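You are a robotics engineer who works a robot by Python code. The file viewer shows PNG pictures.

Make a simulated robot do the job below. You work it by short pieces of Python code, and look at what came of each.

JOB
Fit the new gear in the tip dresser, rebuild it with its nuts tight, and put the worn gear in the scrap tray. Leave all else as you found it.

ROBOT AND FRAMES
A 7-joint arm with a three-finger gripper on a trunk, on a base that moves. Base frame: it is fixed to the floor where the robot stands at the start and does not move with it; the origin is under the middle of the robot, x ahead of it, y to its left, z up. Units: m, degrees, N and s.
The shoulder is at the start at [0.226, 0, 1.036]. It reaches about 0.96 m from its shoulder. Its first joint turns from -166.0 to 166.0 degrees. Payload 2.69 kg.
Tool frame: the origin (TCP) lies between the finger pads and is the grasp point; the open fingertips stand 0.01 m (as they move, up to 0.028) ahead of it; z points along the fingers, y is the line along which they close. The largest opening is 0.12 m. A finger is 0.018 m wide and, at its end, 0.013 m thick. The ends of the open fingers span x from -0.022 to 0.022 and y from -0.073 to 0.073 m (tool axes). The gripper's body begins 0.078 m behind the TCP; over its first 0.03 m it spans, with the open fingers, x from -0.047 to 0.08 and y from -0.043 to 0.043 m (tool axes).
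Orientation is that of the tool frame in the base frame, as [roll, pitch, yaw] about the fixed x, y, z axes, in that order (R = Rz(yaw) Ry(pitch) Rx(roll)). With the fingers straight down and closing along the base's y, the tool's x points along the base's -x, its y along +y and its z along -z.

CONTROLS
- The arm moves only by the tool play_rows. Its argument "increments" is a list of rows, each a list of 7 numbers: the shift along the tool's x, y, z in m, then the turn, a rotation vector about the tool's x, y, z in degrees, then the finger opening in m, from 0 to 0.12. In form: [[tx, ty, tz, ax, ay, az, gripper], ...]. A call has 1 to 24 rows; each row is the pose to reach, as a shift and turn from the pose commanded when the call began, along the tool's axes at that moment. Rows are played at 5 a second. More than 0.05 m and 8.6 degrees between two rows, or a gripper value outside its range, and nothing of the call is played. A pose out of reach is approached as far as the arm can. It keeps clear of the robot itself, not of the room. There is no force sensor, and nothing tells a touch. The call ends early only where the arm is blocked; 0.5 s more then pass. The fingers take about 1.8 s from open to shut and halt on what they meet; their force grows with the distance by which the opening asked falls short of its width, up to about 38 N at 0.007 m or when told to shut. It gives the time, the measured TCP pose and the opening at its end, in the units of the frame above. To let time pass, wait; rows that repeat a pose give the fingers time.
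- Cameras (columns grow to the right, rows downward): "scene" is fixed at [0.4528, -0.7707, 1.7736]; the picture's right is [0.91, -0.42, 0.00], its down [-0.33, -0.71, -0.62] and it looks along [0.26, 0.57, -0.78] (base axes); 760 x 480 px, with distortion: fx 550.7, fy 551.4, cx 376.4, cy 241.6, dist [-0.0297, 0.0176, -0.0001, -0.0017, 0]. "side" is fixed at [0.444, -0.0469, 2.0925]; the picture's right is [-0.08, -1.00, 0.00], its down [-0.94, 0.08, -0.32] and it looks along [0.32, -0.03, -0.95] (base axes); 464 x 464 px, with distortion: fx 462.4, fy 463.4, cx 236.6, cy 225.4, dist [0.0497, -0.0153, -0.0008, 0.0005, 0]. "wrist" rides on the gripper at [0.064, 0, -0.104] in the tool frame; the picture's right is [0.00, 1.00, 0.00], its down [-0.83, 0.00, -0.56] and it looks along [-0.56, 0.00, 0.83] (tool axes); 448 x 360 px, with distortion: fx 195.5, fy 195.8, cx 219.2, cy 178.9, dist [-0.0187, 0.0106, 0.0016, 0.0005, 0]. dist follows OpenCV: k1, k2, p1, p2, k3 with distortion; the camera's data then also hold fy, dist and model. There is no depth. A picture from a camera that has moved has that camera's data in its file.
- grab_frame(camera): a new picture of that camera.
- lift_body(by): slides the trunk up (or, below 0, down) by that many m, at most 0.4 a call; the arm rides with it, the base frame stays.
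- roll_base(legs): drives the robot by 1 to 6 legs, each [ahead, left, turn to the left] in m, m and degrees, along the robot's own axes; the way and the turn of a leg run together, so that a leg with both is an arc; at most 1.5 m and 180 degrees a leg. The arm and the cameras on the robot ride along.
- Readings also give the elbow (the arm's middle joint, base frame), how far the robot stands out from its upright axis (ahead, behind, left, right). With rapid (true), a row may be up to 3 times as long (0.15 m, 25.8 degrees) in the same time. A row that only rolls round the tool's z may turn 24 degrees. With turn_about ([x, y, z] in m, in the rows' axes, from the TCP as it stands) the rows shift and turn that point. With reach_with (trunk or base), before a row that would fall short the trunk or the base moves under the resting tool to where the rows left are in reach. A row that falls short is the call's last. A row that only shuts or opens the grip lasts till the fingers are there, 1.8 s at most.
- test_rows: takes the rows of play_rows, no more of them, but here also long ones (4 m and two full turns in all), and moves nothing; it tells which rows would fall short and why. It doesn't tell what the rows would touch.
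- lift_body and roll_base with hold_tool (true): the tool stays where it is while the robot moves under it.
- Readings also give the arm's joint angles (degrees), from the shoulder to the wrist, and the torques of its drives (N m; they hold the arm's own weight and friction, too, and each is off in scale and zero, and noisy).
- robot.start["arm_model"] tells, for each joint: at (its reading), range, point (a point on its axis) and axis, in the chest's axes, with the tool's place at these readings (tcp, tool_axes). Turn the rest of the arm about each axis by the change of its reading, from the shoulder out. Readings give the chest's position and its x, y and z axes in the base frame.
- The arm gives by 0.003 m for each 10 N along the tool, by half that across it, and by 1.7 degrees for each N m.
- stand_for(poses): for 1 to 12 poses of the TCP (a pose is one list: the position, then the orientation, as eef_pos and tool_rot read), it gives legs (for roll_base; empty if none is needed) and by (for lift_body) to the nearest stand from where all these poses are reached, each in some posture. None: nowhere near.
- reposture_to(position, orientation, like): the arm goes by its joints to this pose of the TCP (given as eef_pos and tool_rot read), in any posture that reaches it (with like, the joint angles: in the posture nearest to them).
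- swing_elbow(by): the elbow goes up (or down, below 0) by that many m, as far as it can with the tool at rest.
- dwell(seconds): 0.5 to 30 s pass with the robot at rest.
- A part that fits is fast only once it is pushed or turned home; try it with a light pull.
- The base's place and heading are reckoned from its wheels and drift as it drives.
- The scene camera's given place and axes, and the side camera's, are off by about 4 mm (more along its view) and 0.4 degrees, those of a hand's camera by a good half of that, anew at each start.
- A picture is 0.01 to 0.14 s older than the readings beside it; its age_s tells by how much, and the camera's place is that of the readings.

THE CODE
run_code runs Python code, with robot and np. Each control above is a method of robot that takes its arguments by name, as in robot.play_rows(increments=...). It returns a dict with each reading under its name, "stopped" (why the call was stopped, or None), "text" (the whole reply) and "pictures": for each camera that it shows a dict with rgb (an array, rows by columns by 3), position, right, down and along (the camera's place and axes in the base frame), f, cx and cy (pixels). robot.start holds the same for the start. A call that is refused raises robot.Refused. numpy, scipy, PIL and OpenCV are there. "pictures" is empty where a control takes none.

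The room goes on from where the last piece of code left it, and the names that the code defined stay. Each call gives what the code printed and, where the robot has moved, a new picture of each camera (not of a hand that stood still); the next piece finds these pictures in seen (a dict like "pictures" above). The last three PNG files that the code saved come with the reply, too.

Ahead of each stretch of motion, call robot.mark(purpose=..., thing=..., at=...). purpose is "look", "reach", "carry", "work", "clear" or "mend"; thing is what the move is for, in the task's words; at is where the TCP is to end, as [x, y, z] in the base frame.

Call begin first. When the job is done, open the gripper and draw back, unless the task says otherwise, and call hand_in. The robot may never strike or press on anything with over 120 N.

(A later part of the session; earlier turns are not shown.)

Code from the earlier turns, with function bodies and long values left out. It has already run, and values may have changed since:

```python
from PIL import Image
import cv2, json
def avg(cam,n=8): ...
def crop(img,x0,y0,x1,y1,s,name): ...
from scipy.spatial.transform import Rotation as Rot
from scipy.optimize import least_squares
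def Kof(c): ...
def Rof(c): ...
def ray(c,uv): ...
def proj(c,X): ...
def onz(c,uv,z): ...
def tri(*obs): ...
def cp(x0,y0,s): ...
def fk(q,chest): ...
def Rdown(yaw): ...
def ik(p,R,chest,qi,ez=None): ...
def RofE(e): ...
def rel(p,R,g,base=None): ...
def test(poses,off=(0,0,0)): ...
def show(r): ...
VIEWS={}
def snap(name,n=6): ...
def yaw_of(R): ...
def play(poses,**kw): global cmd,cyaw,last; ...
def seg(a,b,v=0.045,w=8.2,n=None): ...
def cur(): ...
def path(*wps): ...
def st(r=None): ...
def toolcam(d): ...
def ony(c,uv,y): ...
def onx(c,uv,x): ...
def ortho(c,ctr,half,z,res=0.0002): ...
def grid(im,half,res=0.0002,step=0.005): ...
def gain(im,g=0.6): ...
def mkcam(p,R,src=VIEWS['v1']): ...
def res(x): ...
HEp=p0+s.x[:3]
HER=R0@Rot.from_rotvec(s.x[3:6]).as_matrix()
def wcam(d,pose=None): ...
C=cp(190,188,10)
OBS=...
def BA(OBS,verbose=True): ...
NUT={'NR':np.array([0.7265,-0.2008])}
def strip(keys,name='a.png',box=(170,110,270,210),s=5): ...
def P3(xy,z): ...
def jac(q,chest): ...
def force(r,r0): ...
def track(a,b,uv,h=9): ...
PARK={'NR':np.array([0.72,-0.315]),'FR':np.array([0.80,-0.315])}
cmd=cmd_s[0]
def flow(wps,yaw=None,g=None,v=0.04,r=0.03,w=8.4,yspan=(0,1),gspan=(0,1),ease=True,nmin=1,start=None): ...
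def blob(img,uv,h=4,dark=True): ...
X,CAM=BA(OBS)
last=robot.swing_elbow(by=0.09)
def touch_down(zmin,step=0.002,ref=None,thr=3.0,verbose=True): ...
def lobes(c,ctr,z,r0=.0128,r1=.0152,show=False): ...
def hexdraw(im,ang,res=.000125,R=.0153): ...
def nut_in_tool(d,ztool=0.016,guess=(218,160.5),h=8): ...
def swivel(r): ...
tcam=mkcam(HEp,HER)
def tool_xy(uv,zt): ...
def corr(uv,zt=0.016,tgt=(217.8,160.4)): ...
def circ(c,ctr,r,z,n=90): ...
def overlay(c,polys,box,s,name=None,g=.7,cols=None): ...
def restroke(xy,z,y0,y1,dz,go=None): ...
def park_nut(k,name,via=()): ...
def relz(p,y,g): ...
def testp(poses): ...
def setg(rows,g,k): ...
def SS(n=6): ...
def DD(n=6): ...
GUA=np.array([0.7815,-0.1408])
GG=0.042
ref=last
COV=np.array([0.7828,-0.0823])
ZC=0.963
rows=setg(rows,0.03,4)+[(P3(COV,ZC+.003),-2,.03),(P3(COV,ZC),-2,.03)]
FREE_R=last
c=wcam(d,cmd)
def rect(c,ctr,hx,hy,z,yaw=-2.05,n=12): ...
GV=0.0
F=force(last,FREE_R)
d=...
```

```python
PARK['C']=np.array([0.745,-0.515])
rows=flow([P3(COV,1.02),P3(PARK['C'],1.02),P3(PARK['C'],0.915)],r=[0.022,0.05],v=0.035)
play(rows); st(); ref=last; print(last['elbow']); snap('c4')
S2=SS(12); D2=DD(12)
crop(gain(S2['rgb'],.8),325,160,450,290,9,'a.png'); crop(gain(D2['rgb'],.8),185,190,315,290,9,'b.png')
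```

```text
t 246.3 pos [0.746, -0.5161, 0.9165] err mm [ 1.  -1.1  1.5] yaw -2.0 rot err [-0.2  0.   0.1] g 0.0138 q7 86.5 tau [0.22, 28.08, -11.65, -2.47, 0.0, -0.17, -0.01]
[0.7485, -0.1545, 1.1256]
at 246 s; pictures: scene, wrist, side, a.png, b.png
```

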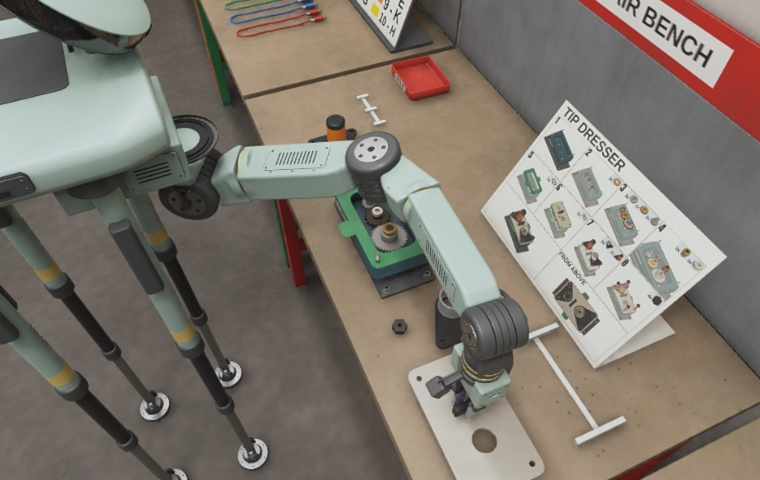

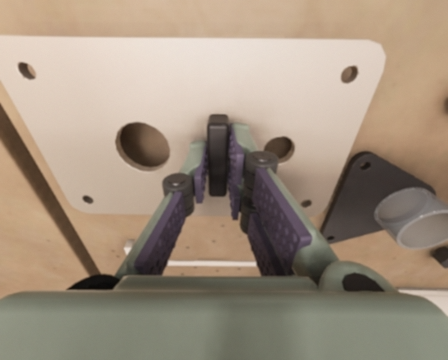

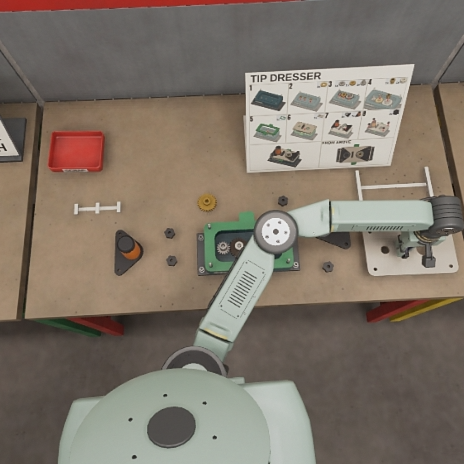

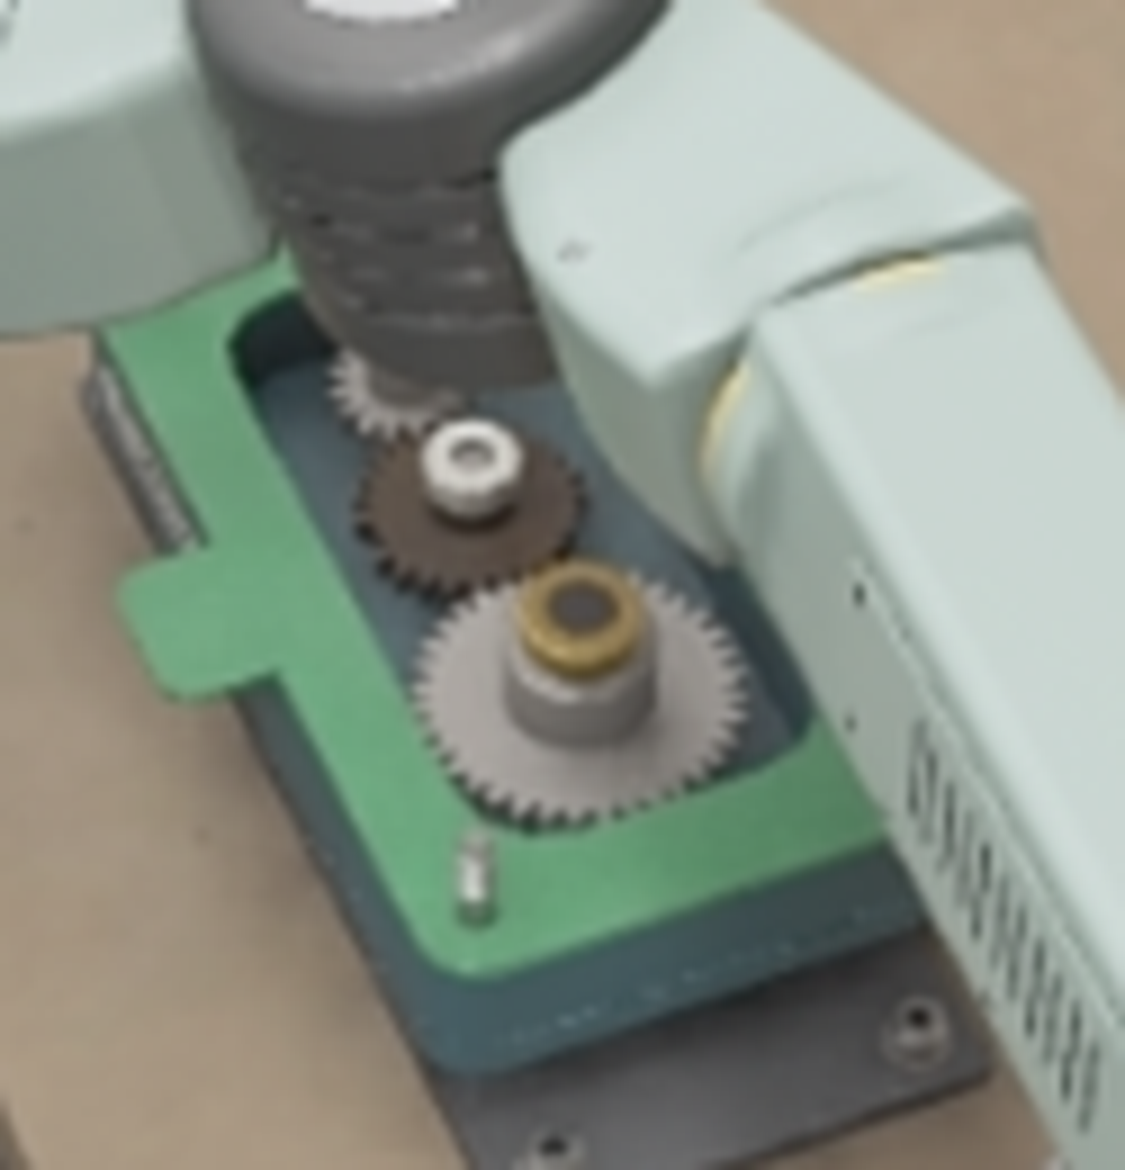

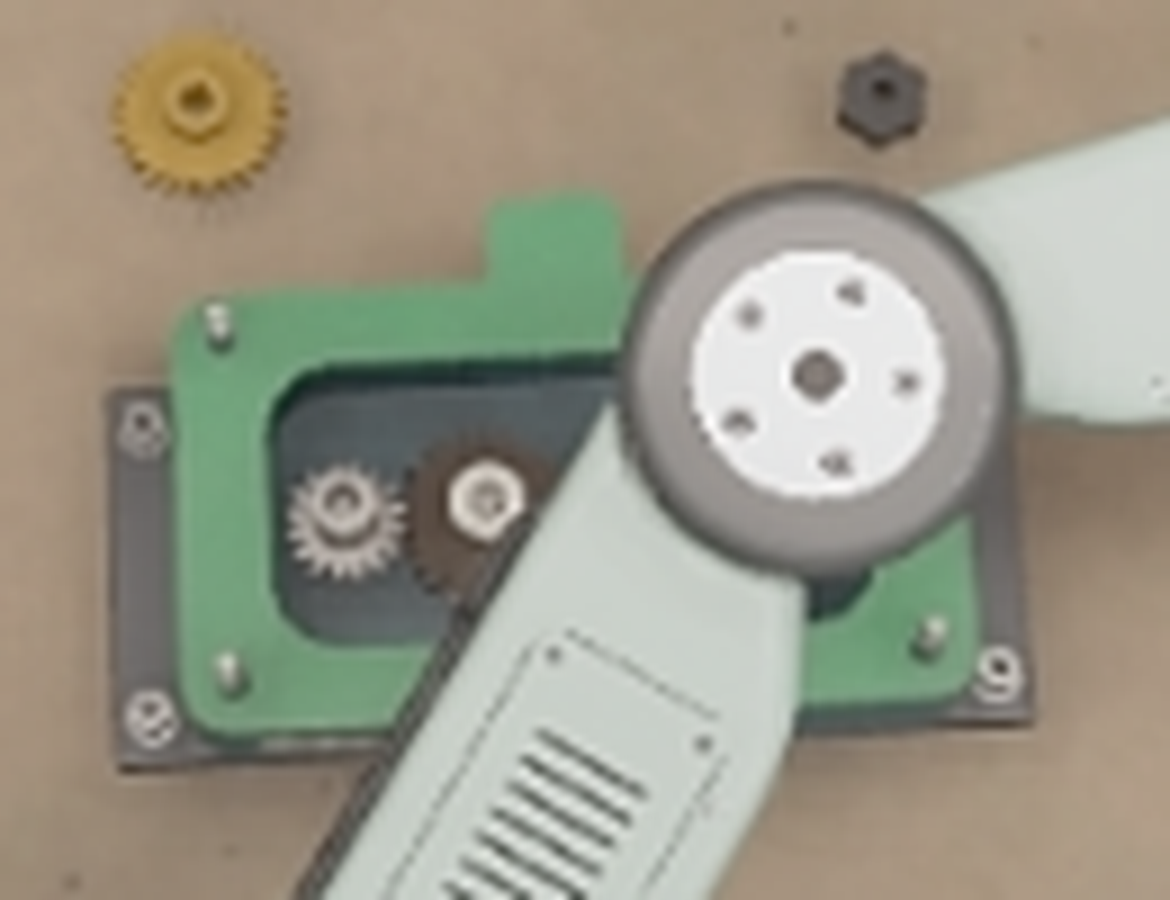

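```python
play(seg(cur(),(P3(PARK['C'],0.897),-2,GV),n=2)+[(P3(PARK['C'],0.893),-2,GV)]); st(); print(force(last,ref),last['elbow']); ref=last
print(touch_down(0.880,0.0025,ref,thr=4)); snap('c5')
c=VIEWS['c5']; print(track(VIEWS['c1']['rgb'],c['rgb'],[(218,120),(218,192),(375,48)],7)-np.array([(218,120),(218,192),(375,48)]))
```

```text
t 247.1 pos [0.7451, -0.5157, 0.8944] err mm [ 0.1 -0.7  1.4] yaw -2 rot err [-0.1  0.   0.1] g 0.0138 q7 85.7 tau [0.44, 28.02, -11.67, -2.3, -0.02, -0.24, -0.02]
[-0.2 -0.3 -0.2] [0.7513, -0.1546, 1.1135]
z 0.8905 read [0.7441, -0.5159, 0.891] F [0.7 0.6 0.8]
z 0.888 read [0.7439, -0.5156, 0.89] F [ 0.6  1.1 -1.3]
z 0.8855 read [0.744, -0.5156, 0.8897] F [-0.1 -2.  -7.3]
True
[[ 0.2886  0.0719]
 [-0.7988 -0.1607]
 [ 2.4474  0.0789]]
at 249 s; pictures: scene, wrist, side
```

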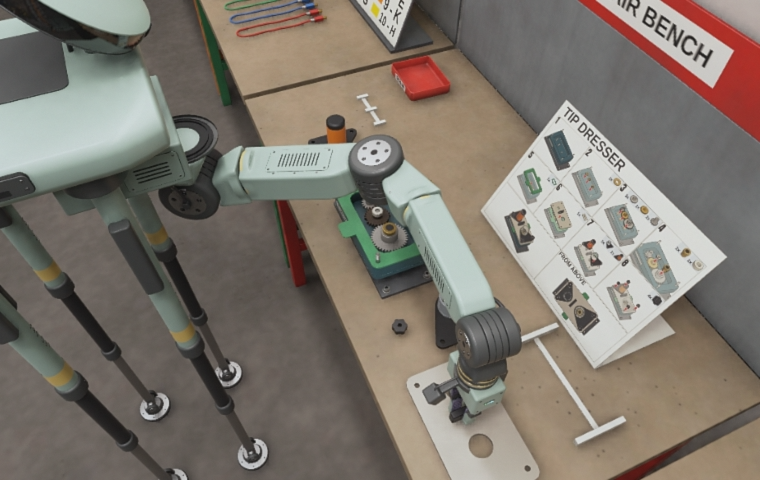

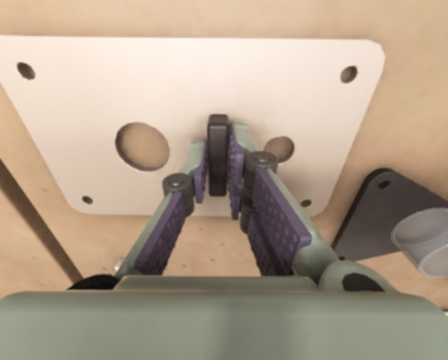

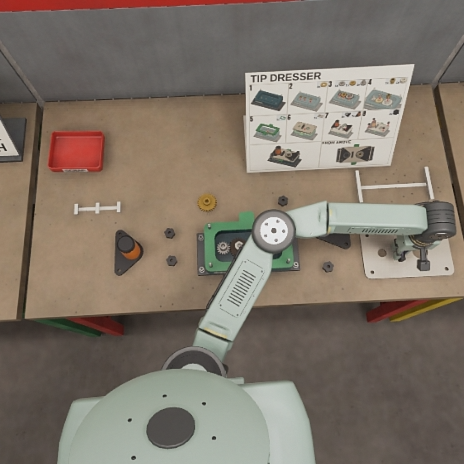

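```python
s2=cp(325,160,9); d2=cp(185,190,9)
print('spacer',tri((S2,s2(472,458)),(D2,d2(487,500))))
print('pinion',onz(D2,d2(343,500),.925))
print('studNR',tri((S2,s2(474,845)),(D2,d2(932,630))))
print('tabN',tri((S2,s2(125,580)),(CAM['D'],C(528,905))))
# axis-constrained heights from the scene view
def z_on_axis(c,uv,xy):
    o,dd=ray(c,uv); t=(np.array(xy)-o[:2])@dd[:2]/(dd[:2]@dd[:2]); return o+t*dd
SP=tri((S2,s2(472,458)),(D2,d2(487,500)))[0]
print('worn disc',z_on_axis(S2,s2(472,508),SP[:2]),'big disc',z_on_axis(S2,s2(580,692),(0.7803,-0.1408)),'cutter',z_on_axis(S2,s2(580,608),(0.7803,-0.1408)))
G0=X['gear']
overlay(S2,[circ(S2,SP,.0115,SP[2],40),circ(S2,SP,.0115,SP[2]-.008,40),circ(S2,SP,.028,.906,60)],(358,198,398,234),22,'a.png',g=.6)
c=wcam(VIEWS['p6'])
overlay(c,[circ(c,G0,.0095,G0[2],40),circ(c,G0,.0095,.853,40),circ(c,G0,.028,.853,60)],(15,155,115,235),10,'b.png')
c=wcam(VIEWS['m0'])
overlay(c,[circ(c,G0,.0095,G0[2],40),circ(c,G0,.0095,.853,40),circ(c,G0,.028,.853,60)],(320,30,395,105),12,'c.png')
```

```text
spacer (array([ 0.7818, -0.0784,  0.9178]), np.float64(6.710402472674211e-05))
pinion [ 0.7831 -0.0364  0.925 ]
studNR (array([ 0.7257, -0.1997,  0.9454]), np.float64(0.0001509605461194563))
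tabN (array([ 0.6936, -0.0805,  0.9193]), np.float64(0.0005176344328435871))
worn disc [ 0.782  -0.0784  0.9002] big disc [ 0.7801 -0.1407  0.9025] cutter [ 0.7795 -0.1404  0.9321]
at 249 s; pictures: a.png, b.png, c.png
```

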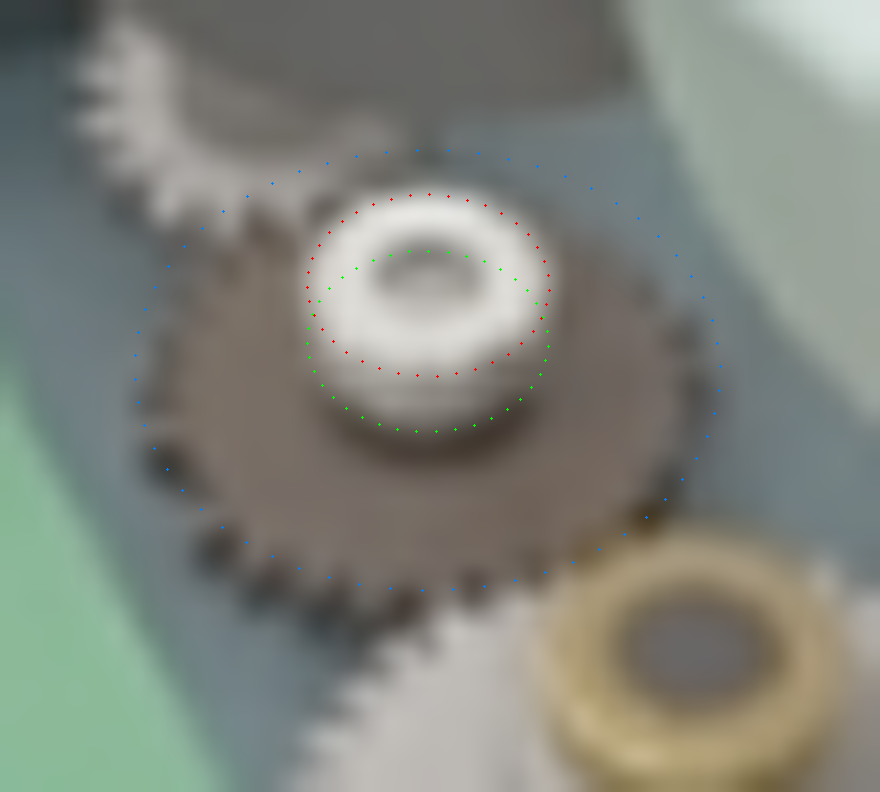

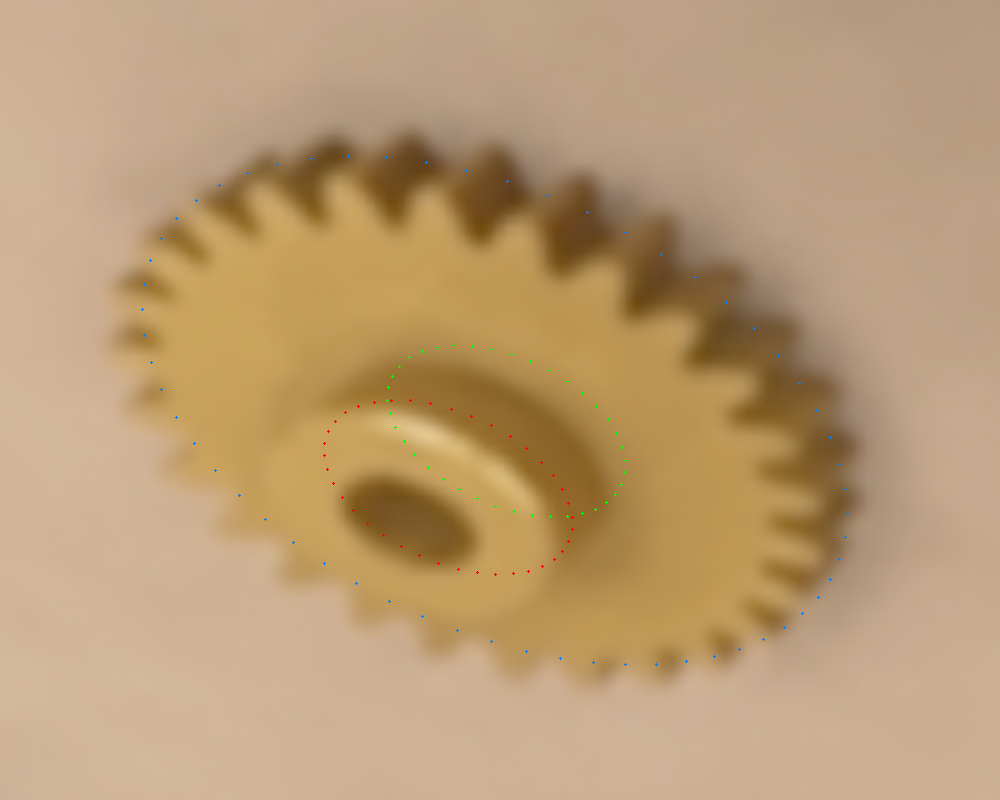

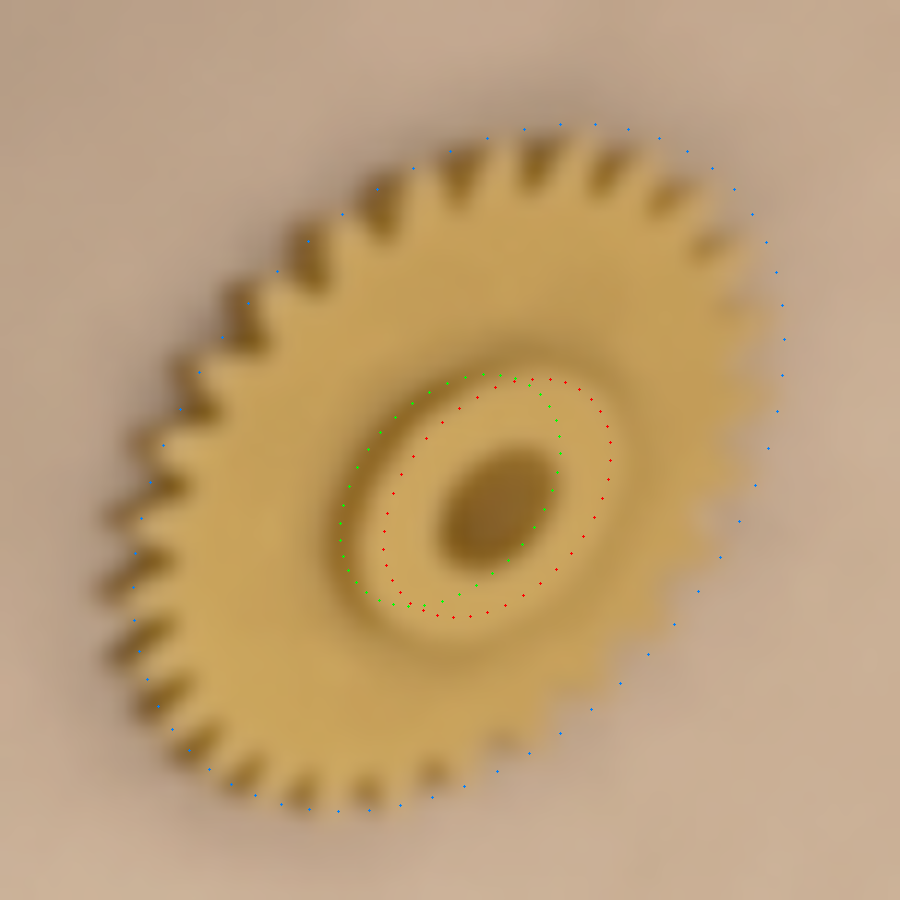

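```python
robot.mark(purpose='clear',thing='cover',at=[*PARK['C'],0.93])
play([(P3(PARK['C'],.8875),-2,GV),(P3(PARK['C'],.8875),-2,.036)]); snap('c6')
PIN=np.array([0.7826,-0.0785])
robot.mark(purpose='reach',thing='spacer on the worn gear',at=[*PIN,0.939])
rows=seg(cur(),(P3(PARK['C'],0.912),-2,.036),n=1)
rows+=flow([P3(PARK['C'],1.0),P3(PIN,1.0),P3(PIN,0.966)],yaw=88,r=[0.06,0.03],start=rows[-1],yspan=(0,.9))
rows+=[(P3(PIN,0.962),88,.036)]
play(rows); st(); print(last['elbow'],last['joint angles']); d=snap('sp0',10); FREE_R=last
crop(gain(d['rgb'],.8),90,0,350,260,4.5,'a.png')
```

```text
t 253.8 pos [0.7806, -0.0797, 0.9626] err mm [-2.  -1.2  0.6] yaw 88 rot err [0.  0.1 0.2] g 0.036 q7 8.5 tau [-0.07, 13.28, -8.32, -3.24, -0.03, -0.16, -0.03]
[0.7076, 0.2678, 1.1523] [-48.1, 106.7, 69.7, 127.1, 64.4, 95.3, 8.5]
at 254 s; pictures: scene, wrist, side, a.png
```

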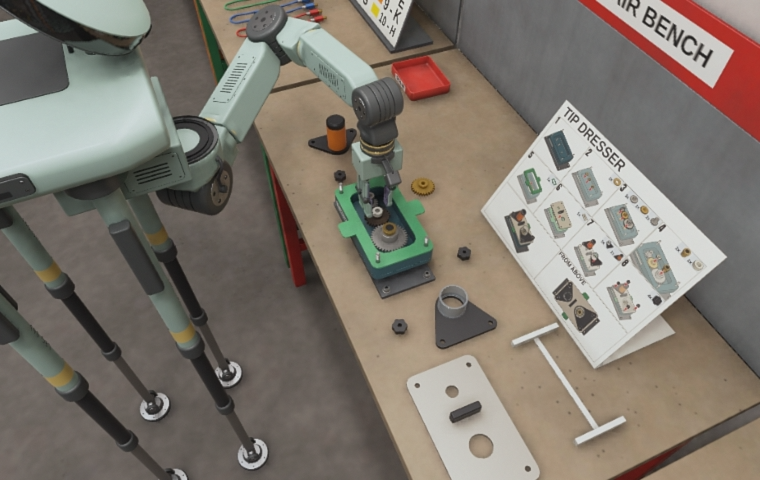

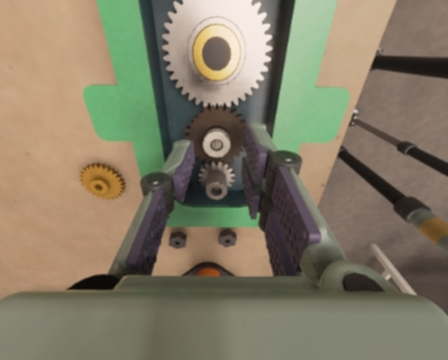

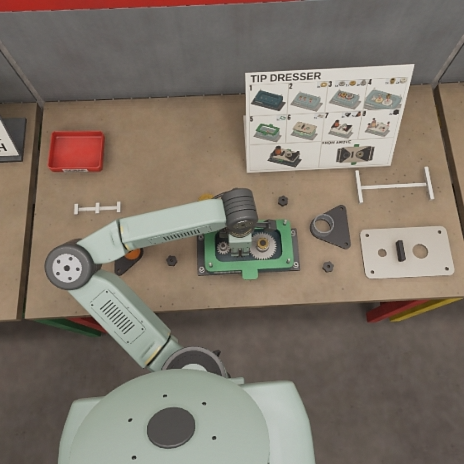

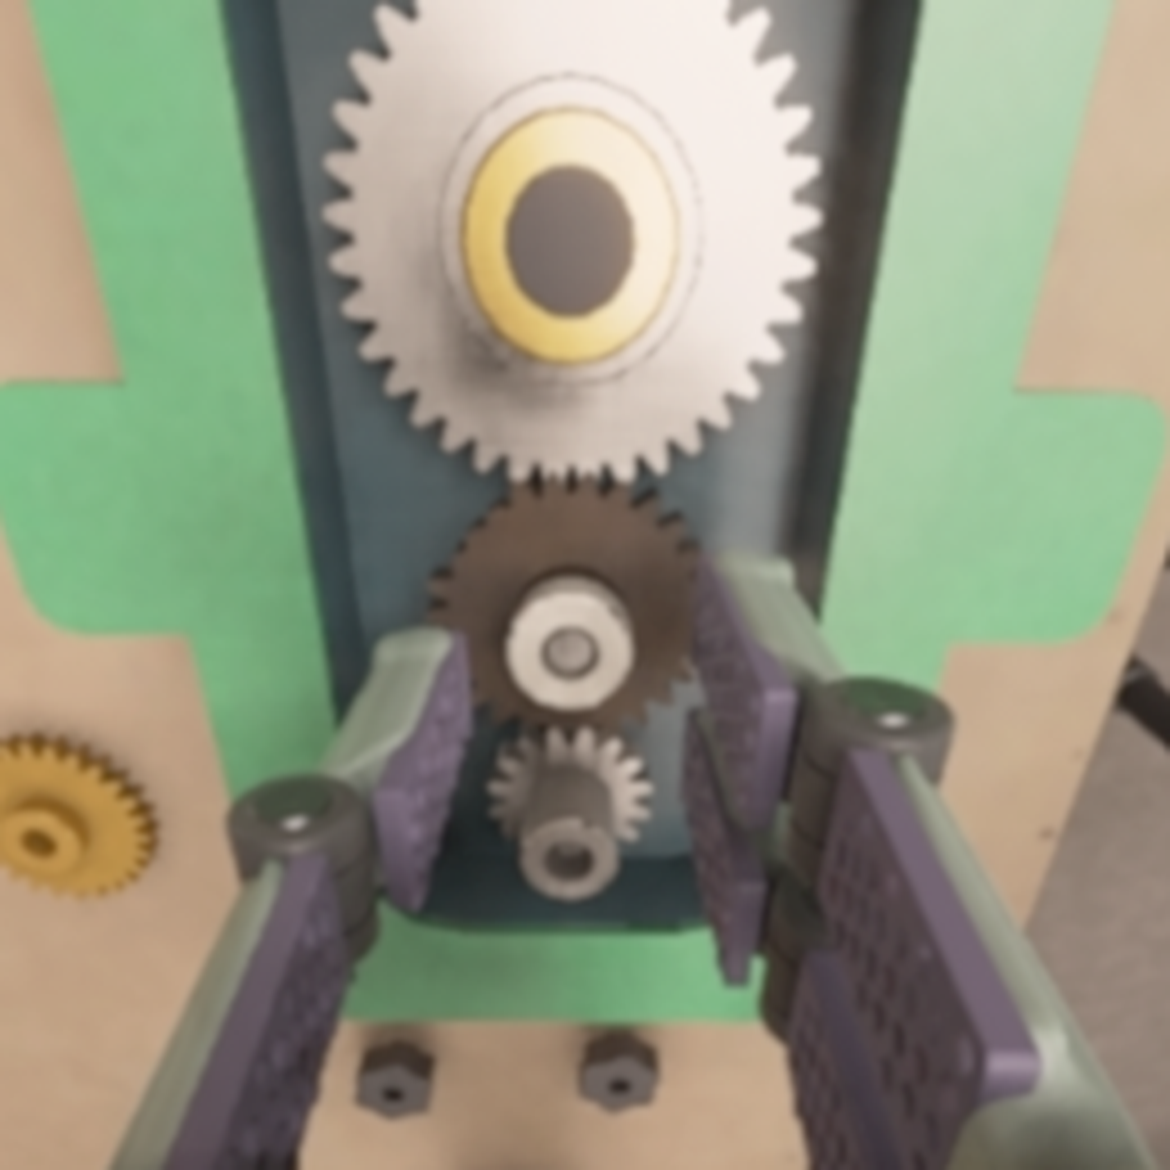

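```python
S3=SS(12); D3=DD(12); 
crop(gain(S3['rgb'],.8),325,160,450,290,9,'a.png'); crop(gain(D3['rgb'],.8),160,190,315,290,8,'b.png')
crop(gain(VIEWS['sp0']['rgb'],.6),175,90,260,205,10,'c.png')
```

```text
at 254 s; pictures: a.png, b.png, c.png
```

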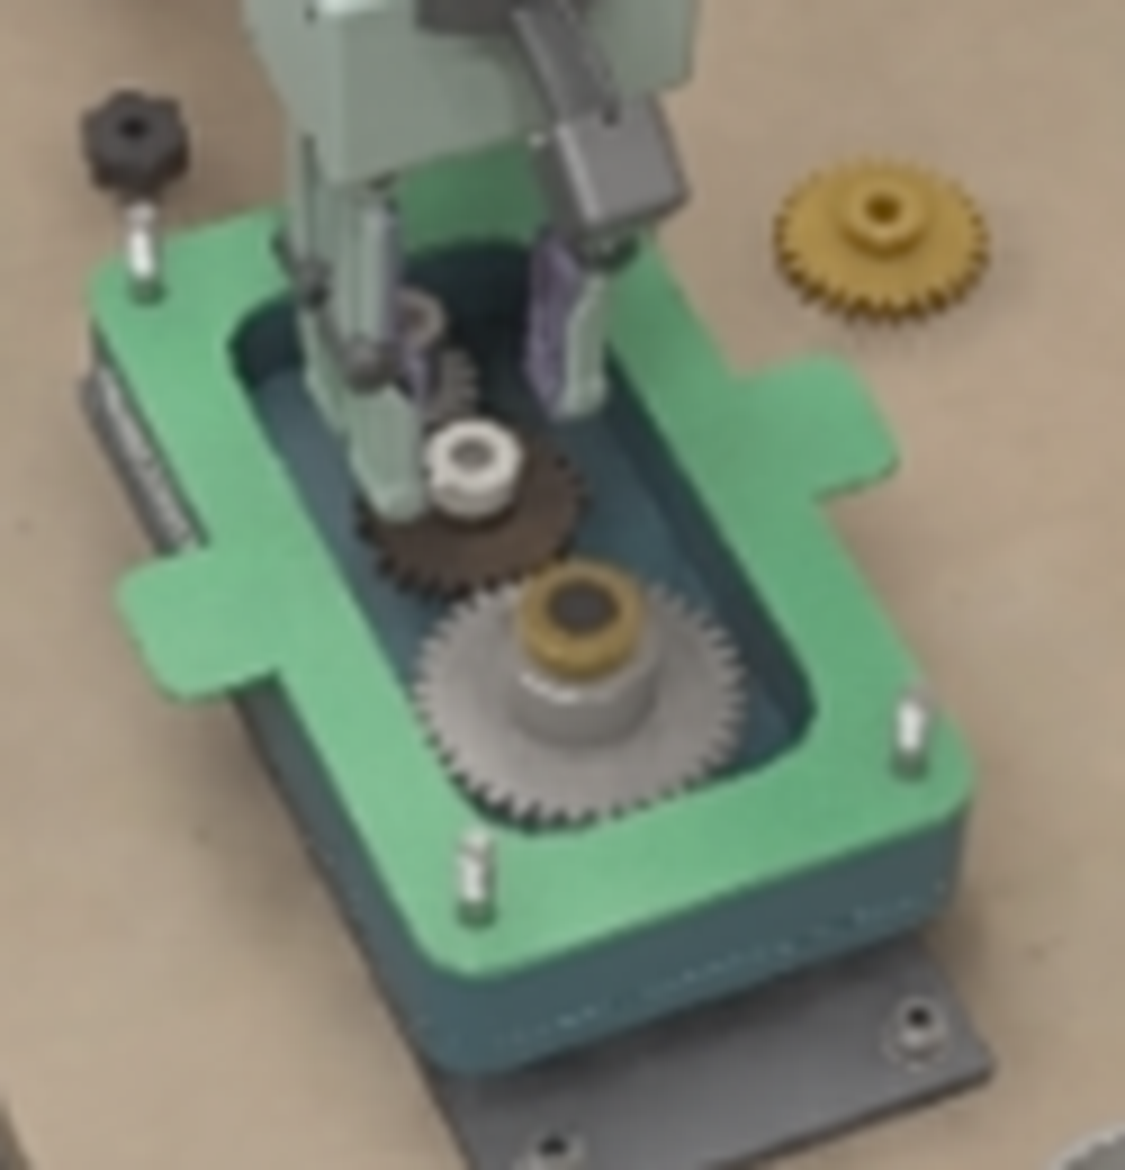

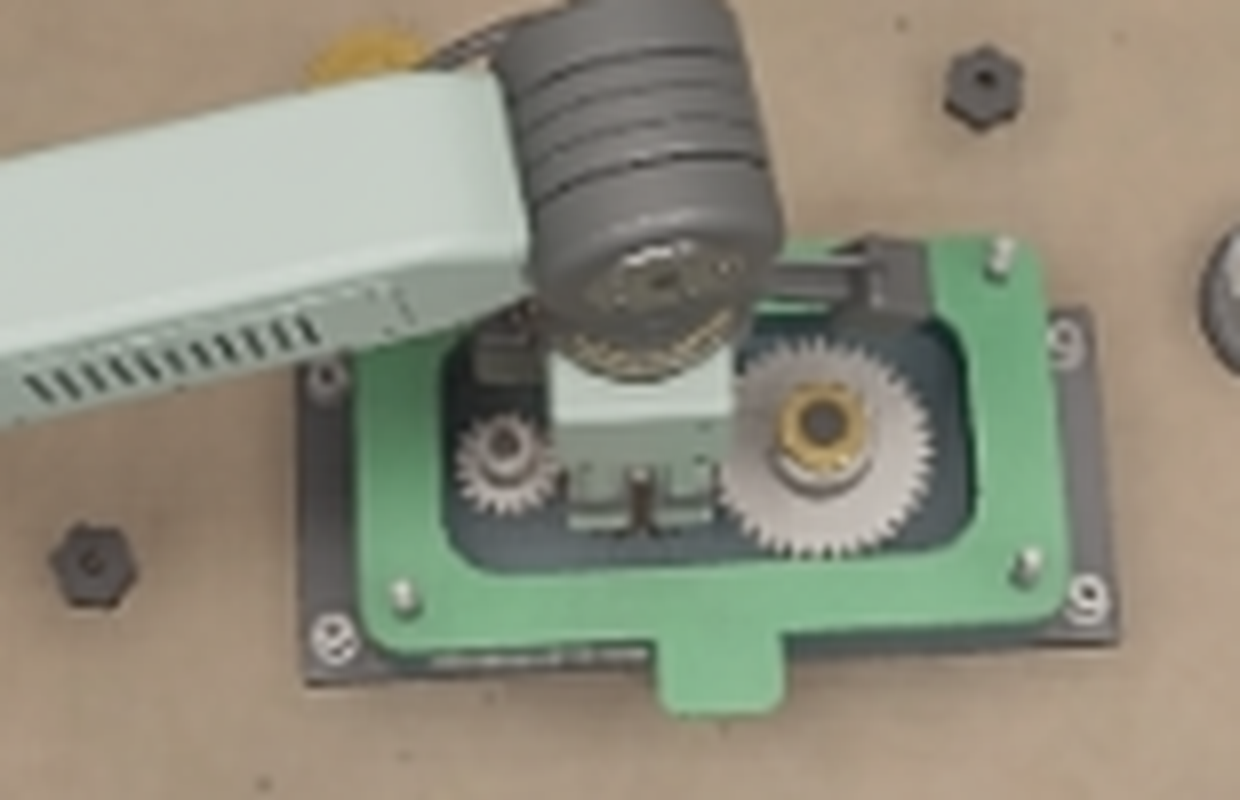

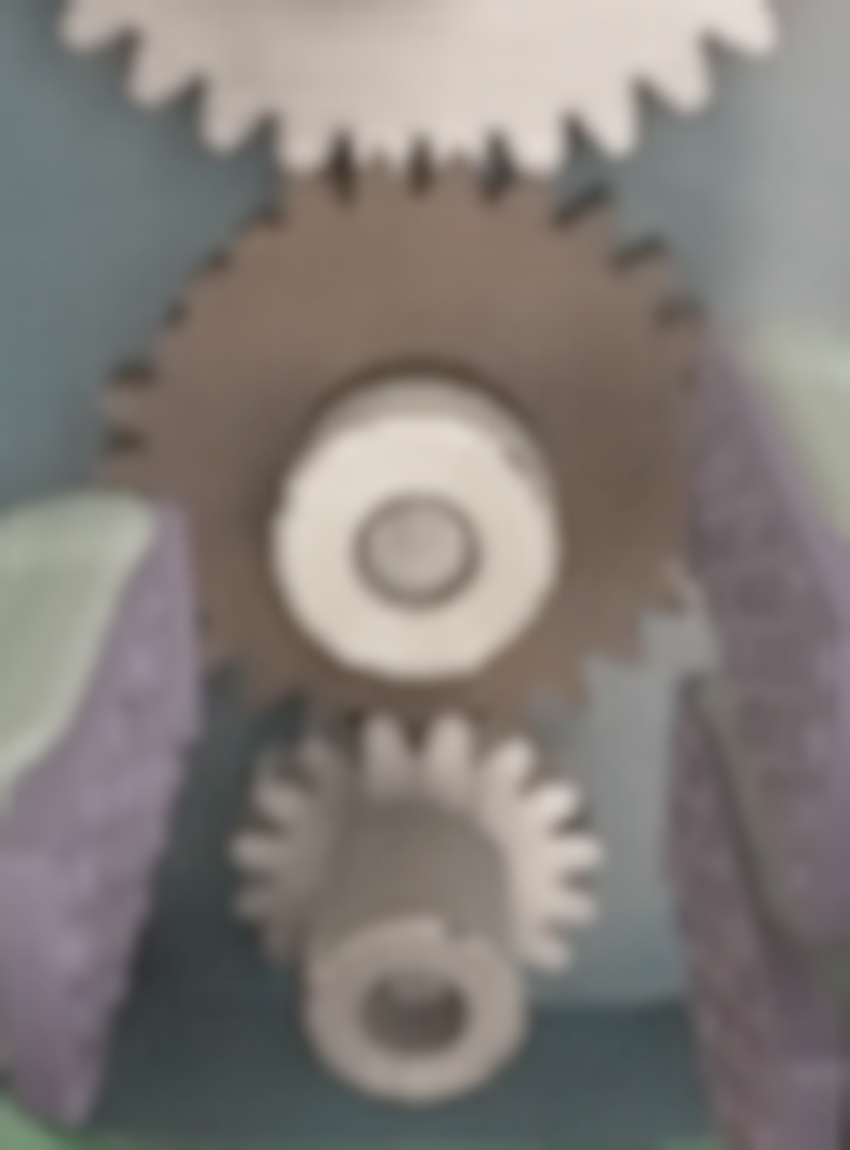

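```python
w4=cp(90,0,4.5); w10=cp(175,90,10); d3=cp(160,190,8)
OBS['spacer']={'S':s2(472,458),'D':d2(487,500),'sp0':w10(417,549)}
OBS['cutter']={'S':s2(580,608),'D':d3(823,422),'sp0':w4(570,241),'g0':cp(100,10,5)(574,672)}
OBS['pinion']={'D':d3(505,443),'sp0':w10(415,1010),'g0':cp(100,10,5)(579,1088)}
OBS['gear']['sp0']=w4(40,845); OBS['gear']['m0']=cp(320,30,12)(498,508); OBS['gear']['p6']=cp(15,155,10)(408,522)
OBS['pNL']={'S':s2(134,127),'D':d3(93,562),'sp0':w4(620,1086)}
OBS['tabNL']={'S':s2(201,548),'D':d3(657,640),'sp0':w4(948,645)}
OBS['tabNR']={'S':s2(275,672),'D':d3(783,633),'sp0':w4(1015,390)}
OBS['tabFL']={'S':s2(736,377),'D':d2(487,283),'sp0':w4(188,636)}
OBS['tabFR']={'S':s2(817,498),'sp0':w4(122,382)}
m5=cp(100,40,5); g5=cp(100,10,5)
OBS['sNL']={'m0':m5(247,274),'S':s2(142,216),'c0':cp(0,20,3)(1103,172)}
OBS['sFL']={'m0':m5(952,280),'D':d2(218,318)}
OBS['sNR']={'g0':g5(1030,224),'S':s2(474,845),'D':d3(1031,560)}
OBS['sFR']={'g0':g5(103,221),'S':s2(912,703),'D':d3(1003,249),'c0':cp(0,20,3)(233,578)}
OBS['cutter']['c0']=cp(0,20,3)(424,390)
X,CAM=BA(OBS)
def toolpose(c):
    Rt=Rof(c).T@HER; return c['position']-Rt@HEp,Rt
pt,Rt=toolpose(CAM['sp0']); print('tool',pt,'spacer in tool',Rt.T@(X['spacer']-pt))
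```

```text
D [ 2.9  0.7 -3.8] [ 0.07 -0.    0.08]
S [ 1.8 -1.   3.1] [-0.17 -0.25  0.14]
c0 [-0.4  0.  -0. ] [-0.03  0.02  0.14]
g0 [ 0.5 -0.5 -1. ] [-0.03 -0.04 -0.14]
m0 [ 0.2 -0.2 -0.5] [-0.   -0.06  0.03]
p0 [0.5 0.5 0.1] [ 0.03  0.02 -0.03]
p6 [-0.6  0.1 -1.1] [ 0.06  0.15 -0.02]
sp0 [-0.1 -0.2  0.8] [-0.08  0.06 -0.02]
v1 [ 0.6 -0.2  0.2] [ 0.1   0.03 -0.02]
v2 [-0.8  0.5  0.8] [-0.   -0.09  0.04]
v5 [-0.9 -0.6  0.3] [ 0.21 -0.25 -0.33]
v7 [0.6 0.5 0.1] [ 0.04 -0.05  0.05]
NR [ 0.726  -0.2001  0.9557]
FR [ 0.8293 -0.2037  0.9572]
NL [ 0.7322 -0.001   0.9558]
FL [ 0.8361 -0.004   0.9555]
gear [0.9361 0.0009 0.8628]
baseNR [ 0.7184 -0.239   0.8544]
speck [ 0.7185 -0.0234  0.8459]
speckA [ 0.6584 -0.348   0.8481]
hNR [ 0.7572 -0.0861  0.9515]
hFR [ 0.8077 -0.0882  0.953 ]
hNL [ 0.757  -0.0758  0.9522]
hFL [ 0.8082 -0.0775  0.9524]
hbase [ 0.7565 -0.0872  0.9319]
guard [ 0.7795 -0.1405  0.9744]
motor [ 0.7832 -0.037   1.0143]
r1L [0.947  0.3717 0.8533]
r2RN [ 0.8903 -0.6345  0.8654]
r2LN [ 0.8969 -0.435   0.862 ]
boardTL [ 1.1679 -0.1268  1.1129]
boardTR [ 1.1526 -0.5453  1.116 ]
scrNR [ 0.7323 -0.2285  0.8669]
scrFR [ 0.8226 -0.2305  0.866 ]
spacer [ 0.7817 -0.0785  0.919 ]
cutter [ 0.7795 -0.1406  0.9328]
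pinion [ 0.7831 -0.0367  0.9248]
pNL [0.771  0.1067 0.8648]
tabNL [ 0.715  -0.079   0.9202]
tabNR [ 0.7141 -0.1204  0.9219]
tabFL [ 0.8474 -0.0845  0.9224]
tabFR [ 0.8472 -0.1245  0.9211]
sNL [ 0.7324 -0.0016  0.9489]
sFL [ 0.8356 -0.0047  0.9493]
sNR [ 0.7253 -0.1999  0.9474]
sFR [ 0.8299 -0.2035  0.9456]
rms 0.5170199075965312
tool [ 0.7804 -0.08    0.9633] spacer in tool [-0.0016 -0.0014  0.0443]
at 254 s; pictures: none, as the robot has not moved
```

```python
ZS=0.939
play(seg(cur(),(P3(PIN,ZS+.002),88,.036),n=2)+[(P3(PIN,ZS),88,.036)]); st(); d=snap('sp1',10); FREE_R=last
def locate(d,feats,prior=None,verbose=True):
    """tool pose from known points: feats = [(X,uv)]"""
    c0=wcam(d,cmd); Xs=np.array([f[0] for f in feats]); U=np.array([f[1] for f in feats])
    mk=lambda x: mkcam(c0['position']+x[:3],Rof(c0)@Rot.from_rotvec(x[3:]).as_matrix().T,d)
    f=lambda x: np.r_[((proj(mk(x),Xs)-U)/.3).ravel(),x[:3]/.002,x[3:]/np.radians(.2)]
    s=least_squares(f,np.zeros(6),x_scale=.001); c=mk(s.x); pt,Rt=toolpose(c)
    if verbose: print('tool at',pt,'minus cmd (mm)',((pt-cmd[0])*1000).round(1),'rot',np.degrees(s.x[3:]).round(2),'rms',np.std(s.fun).round(2))
    return c,pt,Rt
crop(gain(d['rgb'],.8),90,0,350,260,4.5,'a.png')
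print(proj(tcam,[(0,0,.0213)]))
crop(gain(SS()['rgb'],.8),350,180,410,240,16,'b.png')
```

```text
t 254.8 pos [0.7805, -0.079, 0.9411] err mm [-2.1 -0.5  2.1] yaw 88 rot err [0.  0.  0.2] g 0.036 q7 8.1 tau [-0.56, 13.2, -9.2, -3.54, -0.06, 0.08, 0.03]
[[217.6798 155.806 ]]
at 255 s; pictures: scene, wrist, side, a.png, b.png
```

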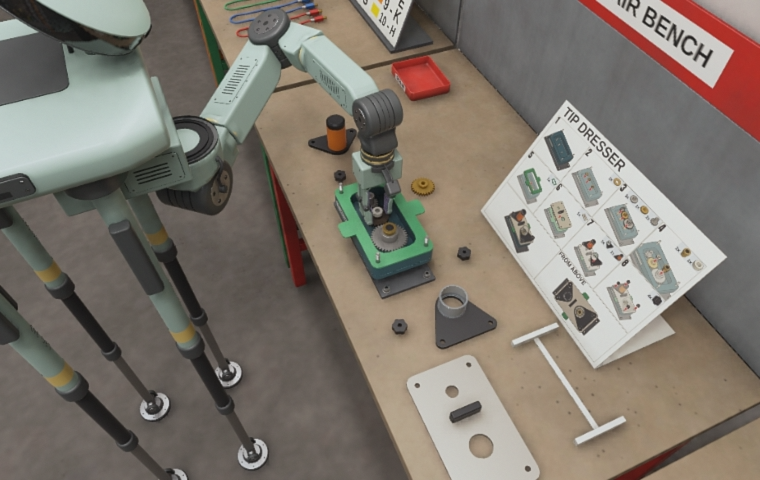

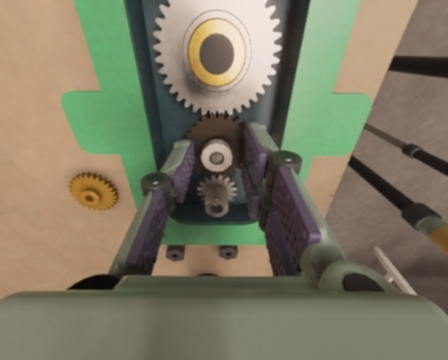

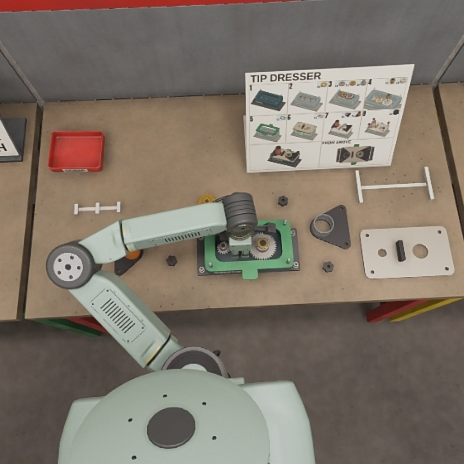

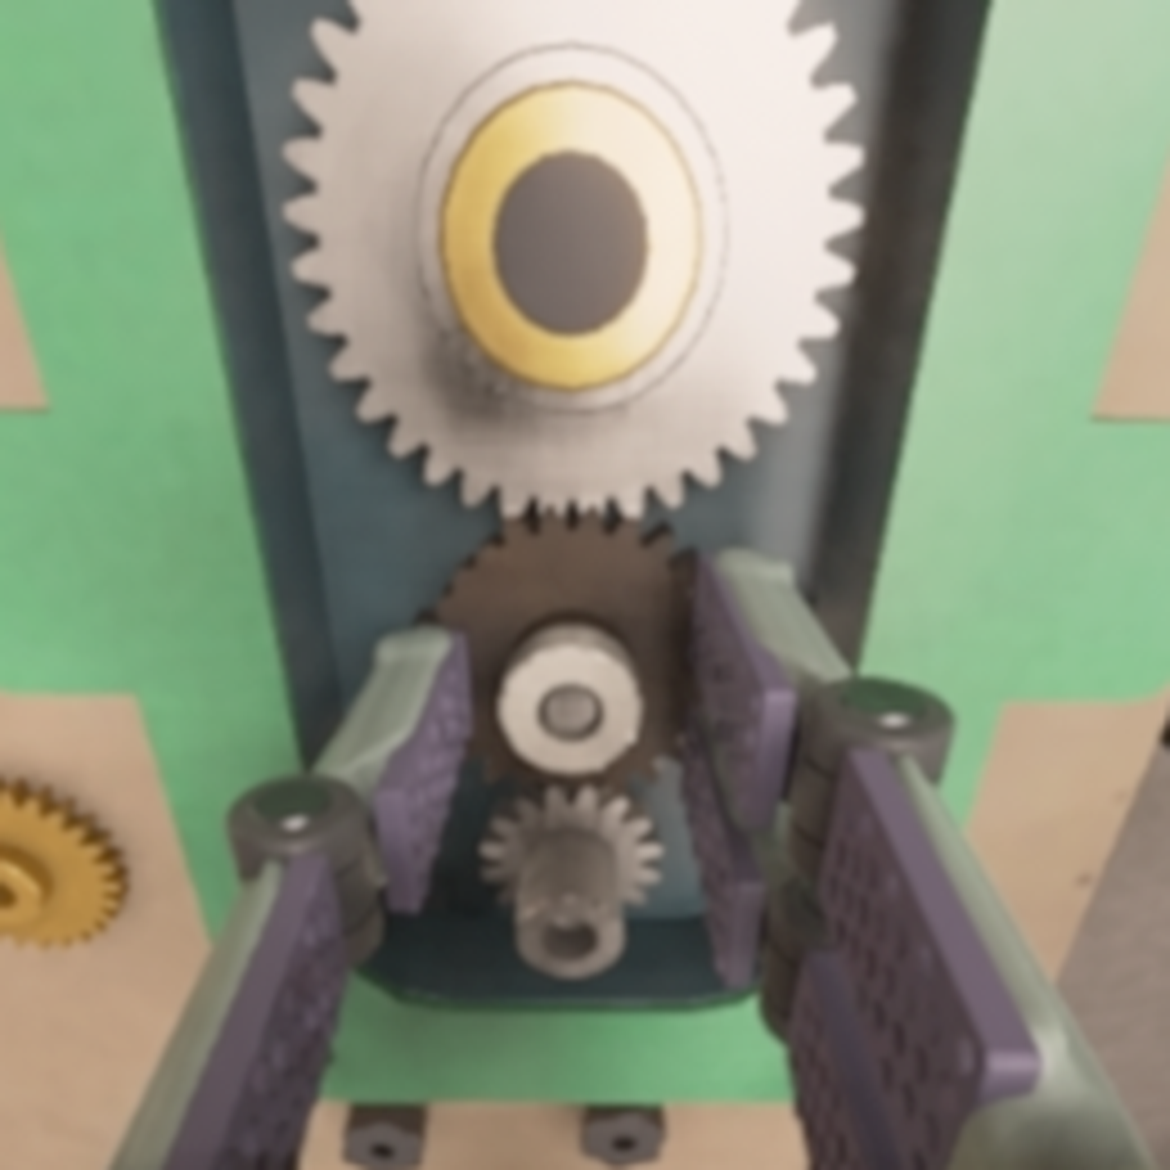

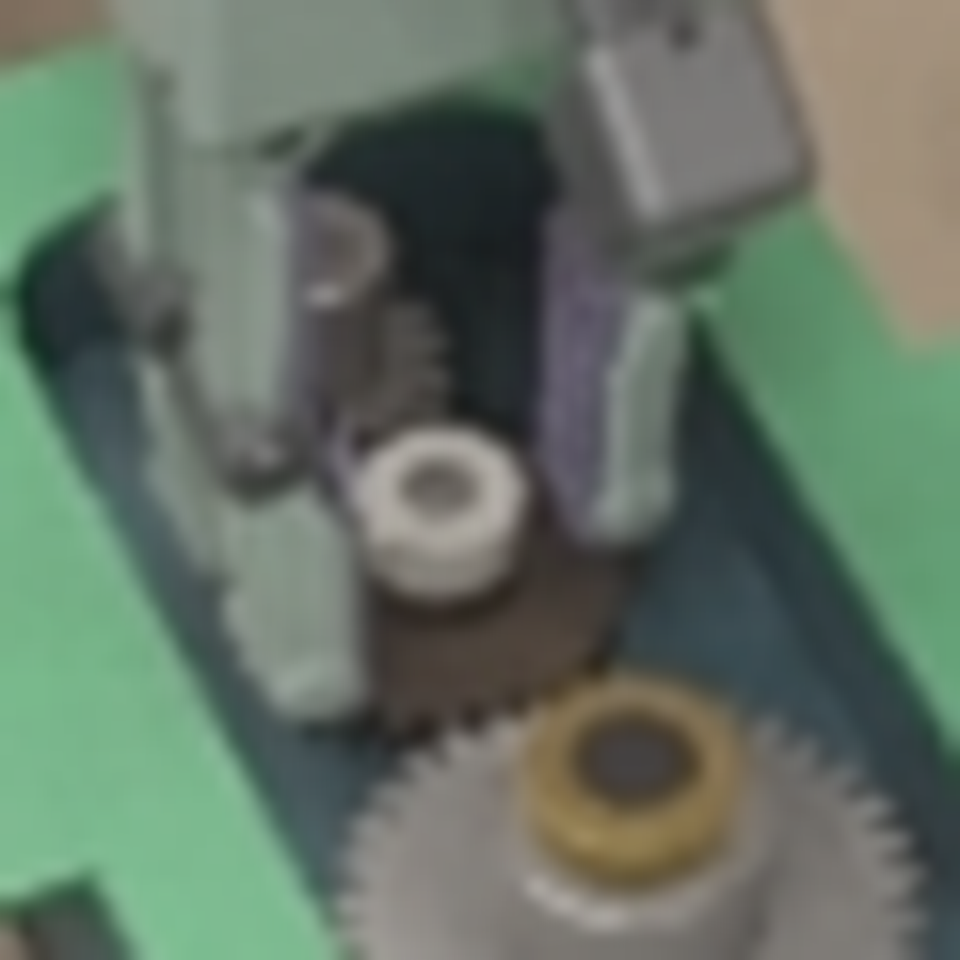

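```python
f=[(X['spacer'],w4(570,710)),(X['cutter'],w4(571,242)),(X['pinion'],w4(569,938)),(X['tabFR'],w4(47,408)),(X['tabFL'],w4(135,696)),(X['tabNR'],w4(1092,416)),(X['tabNL'],w4(1000,704)),(X['pNL'],w4(624,1142))]
c,pt,Rt=locate(VIEWS['sp1'],f); print('spacer in tool',Rt.T@(X['spacer']-pt)); CAM['sp1']=c
a=overlay(c,[circ(c,X['spacer'],.0115,X['spacer'][2],40),circ(c,X['spacer'],.0115,X['spacer'][2]-.008,40),circ(c,X['spacer'],.011,X['spacer'][2]-.016,40)],(190,125,245,180),16,'a.png',g=.6)
```

```text
tool at [ 0.7807 -0.0799  0.9406] minus cmd (mm) [-1.9 -1.4  1.6] rot [-0.04  0.09  0.14] rms 0.65
spacer in tool [-0.0015 -0.0009  0.0217]
at 255 s; pictures: a.png
```

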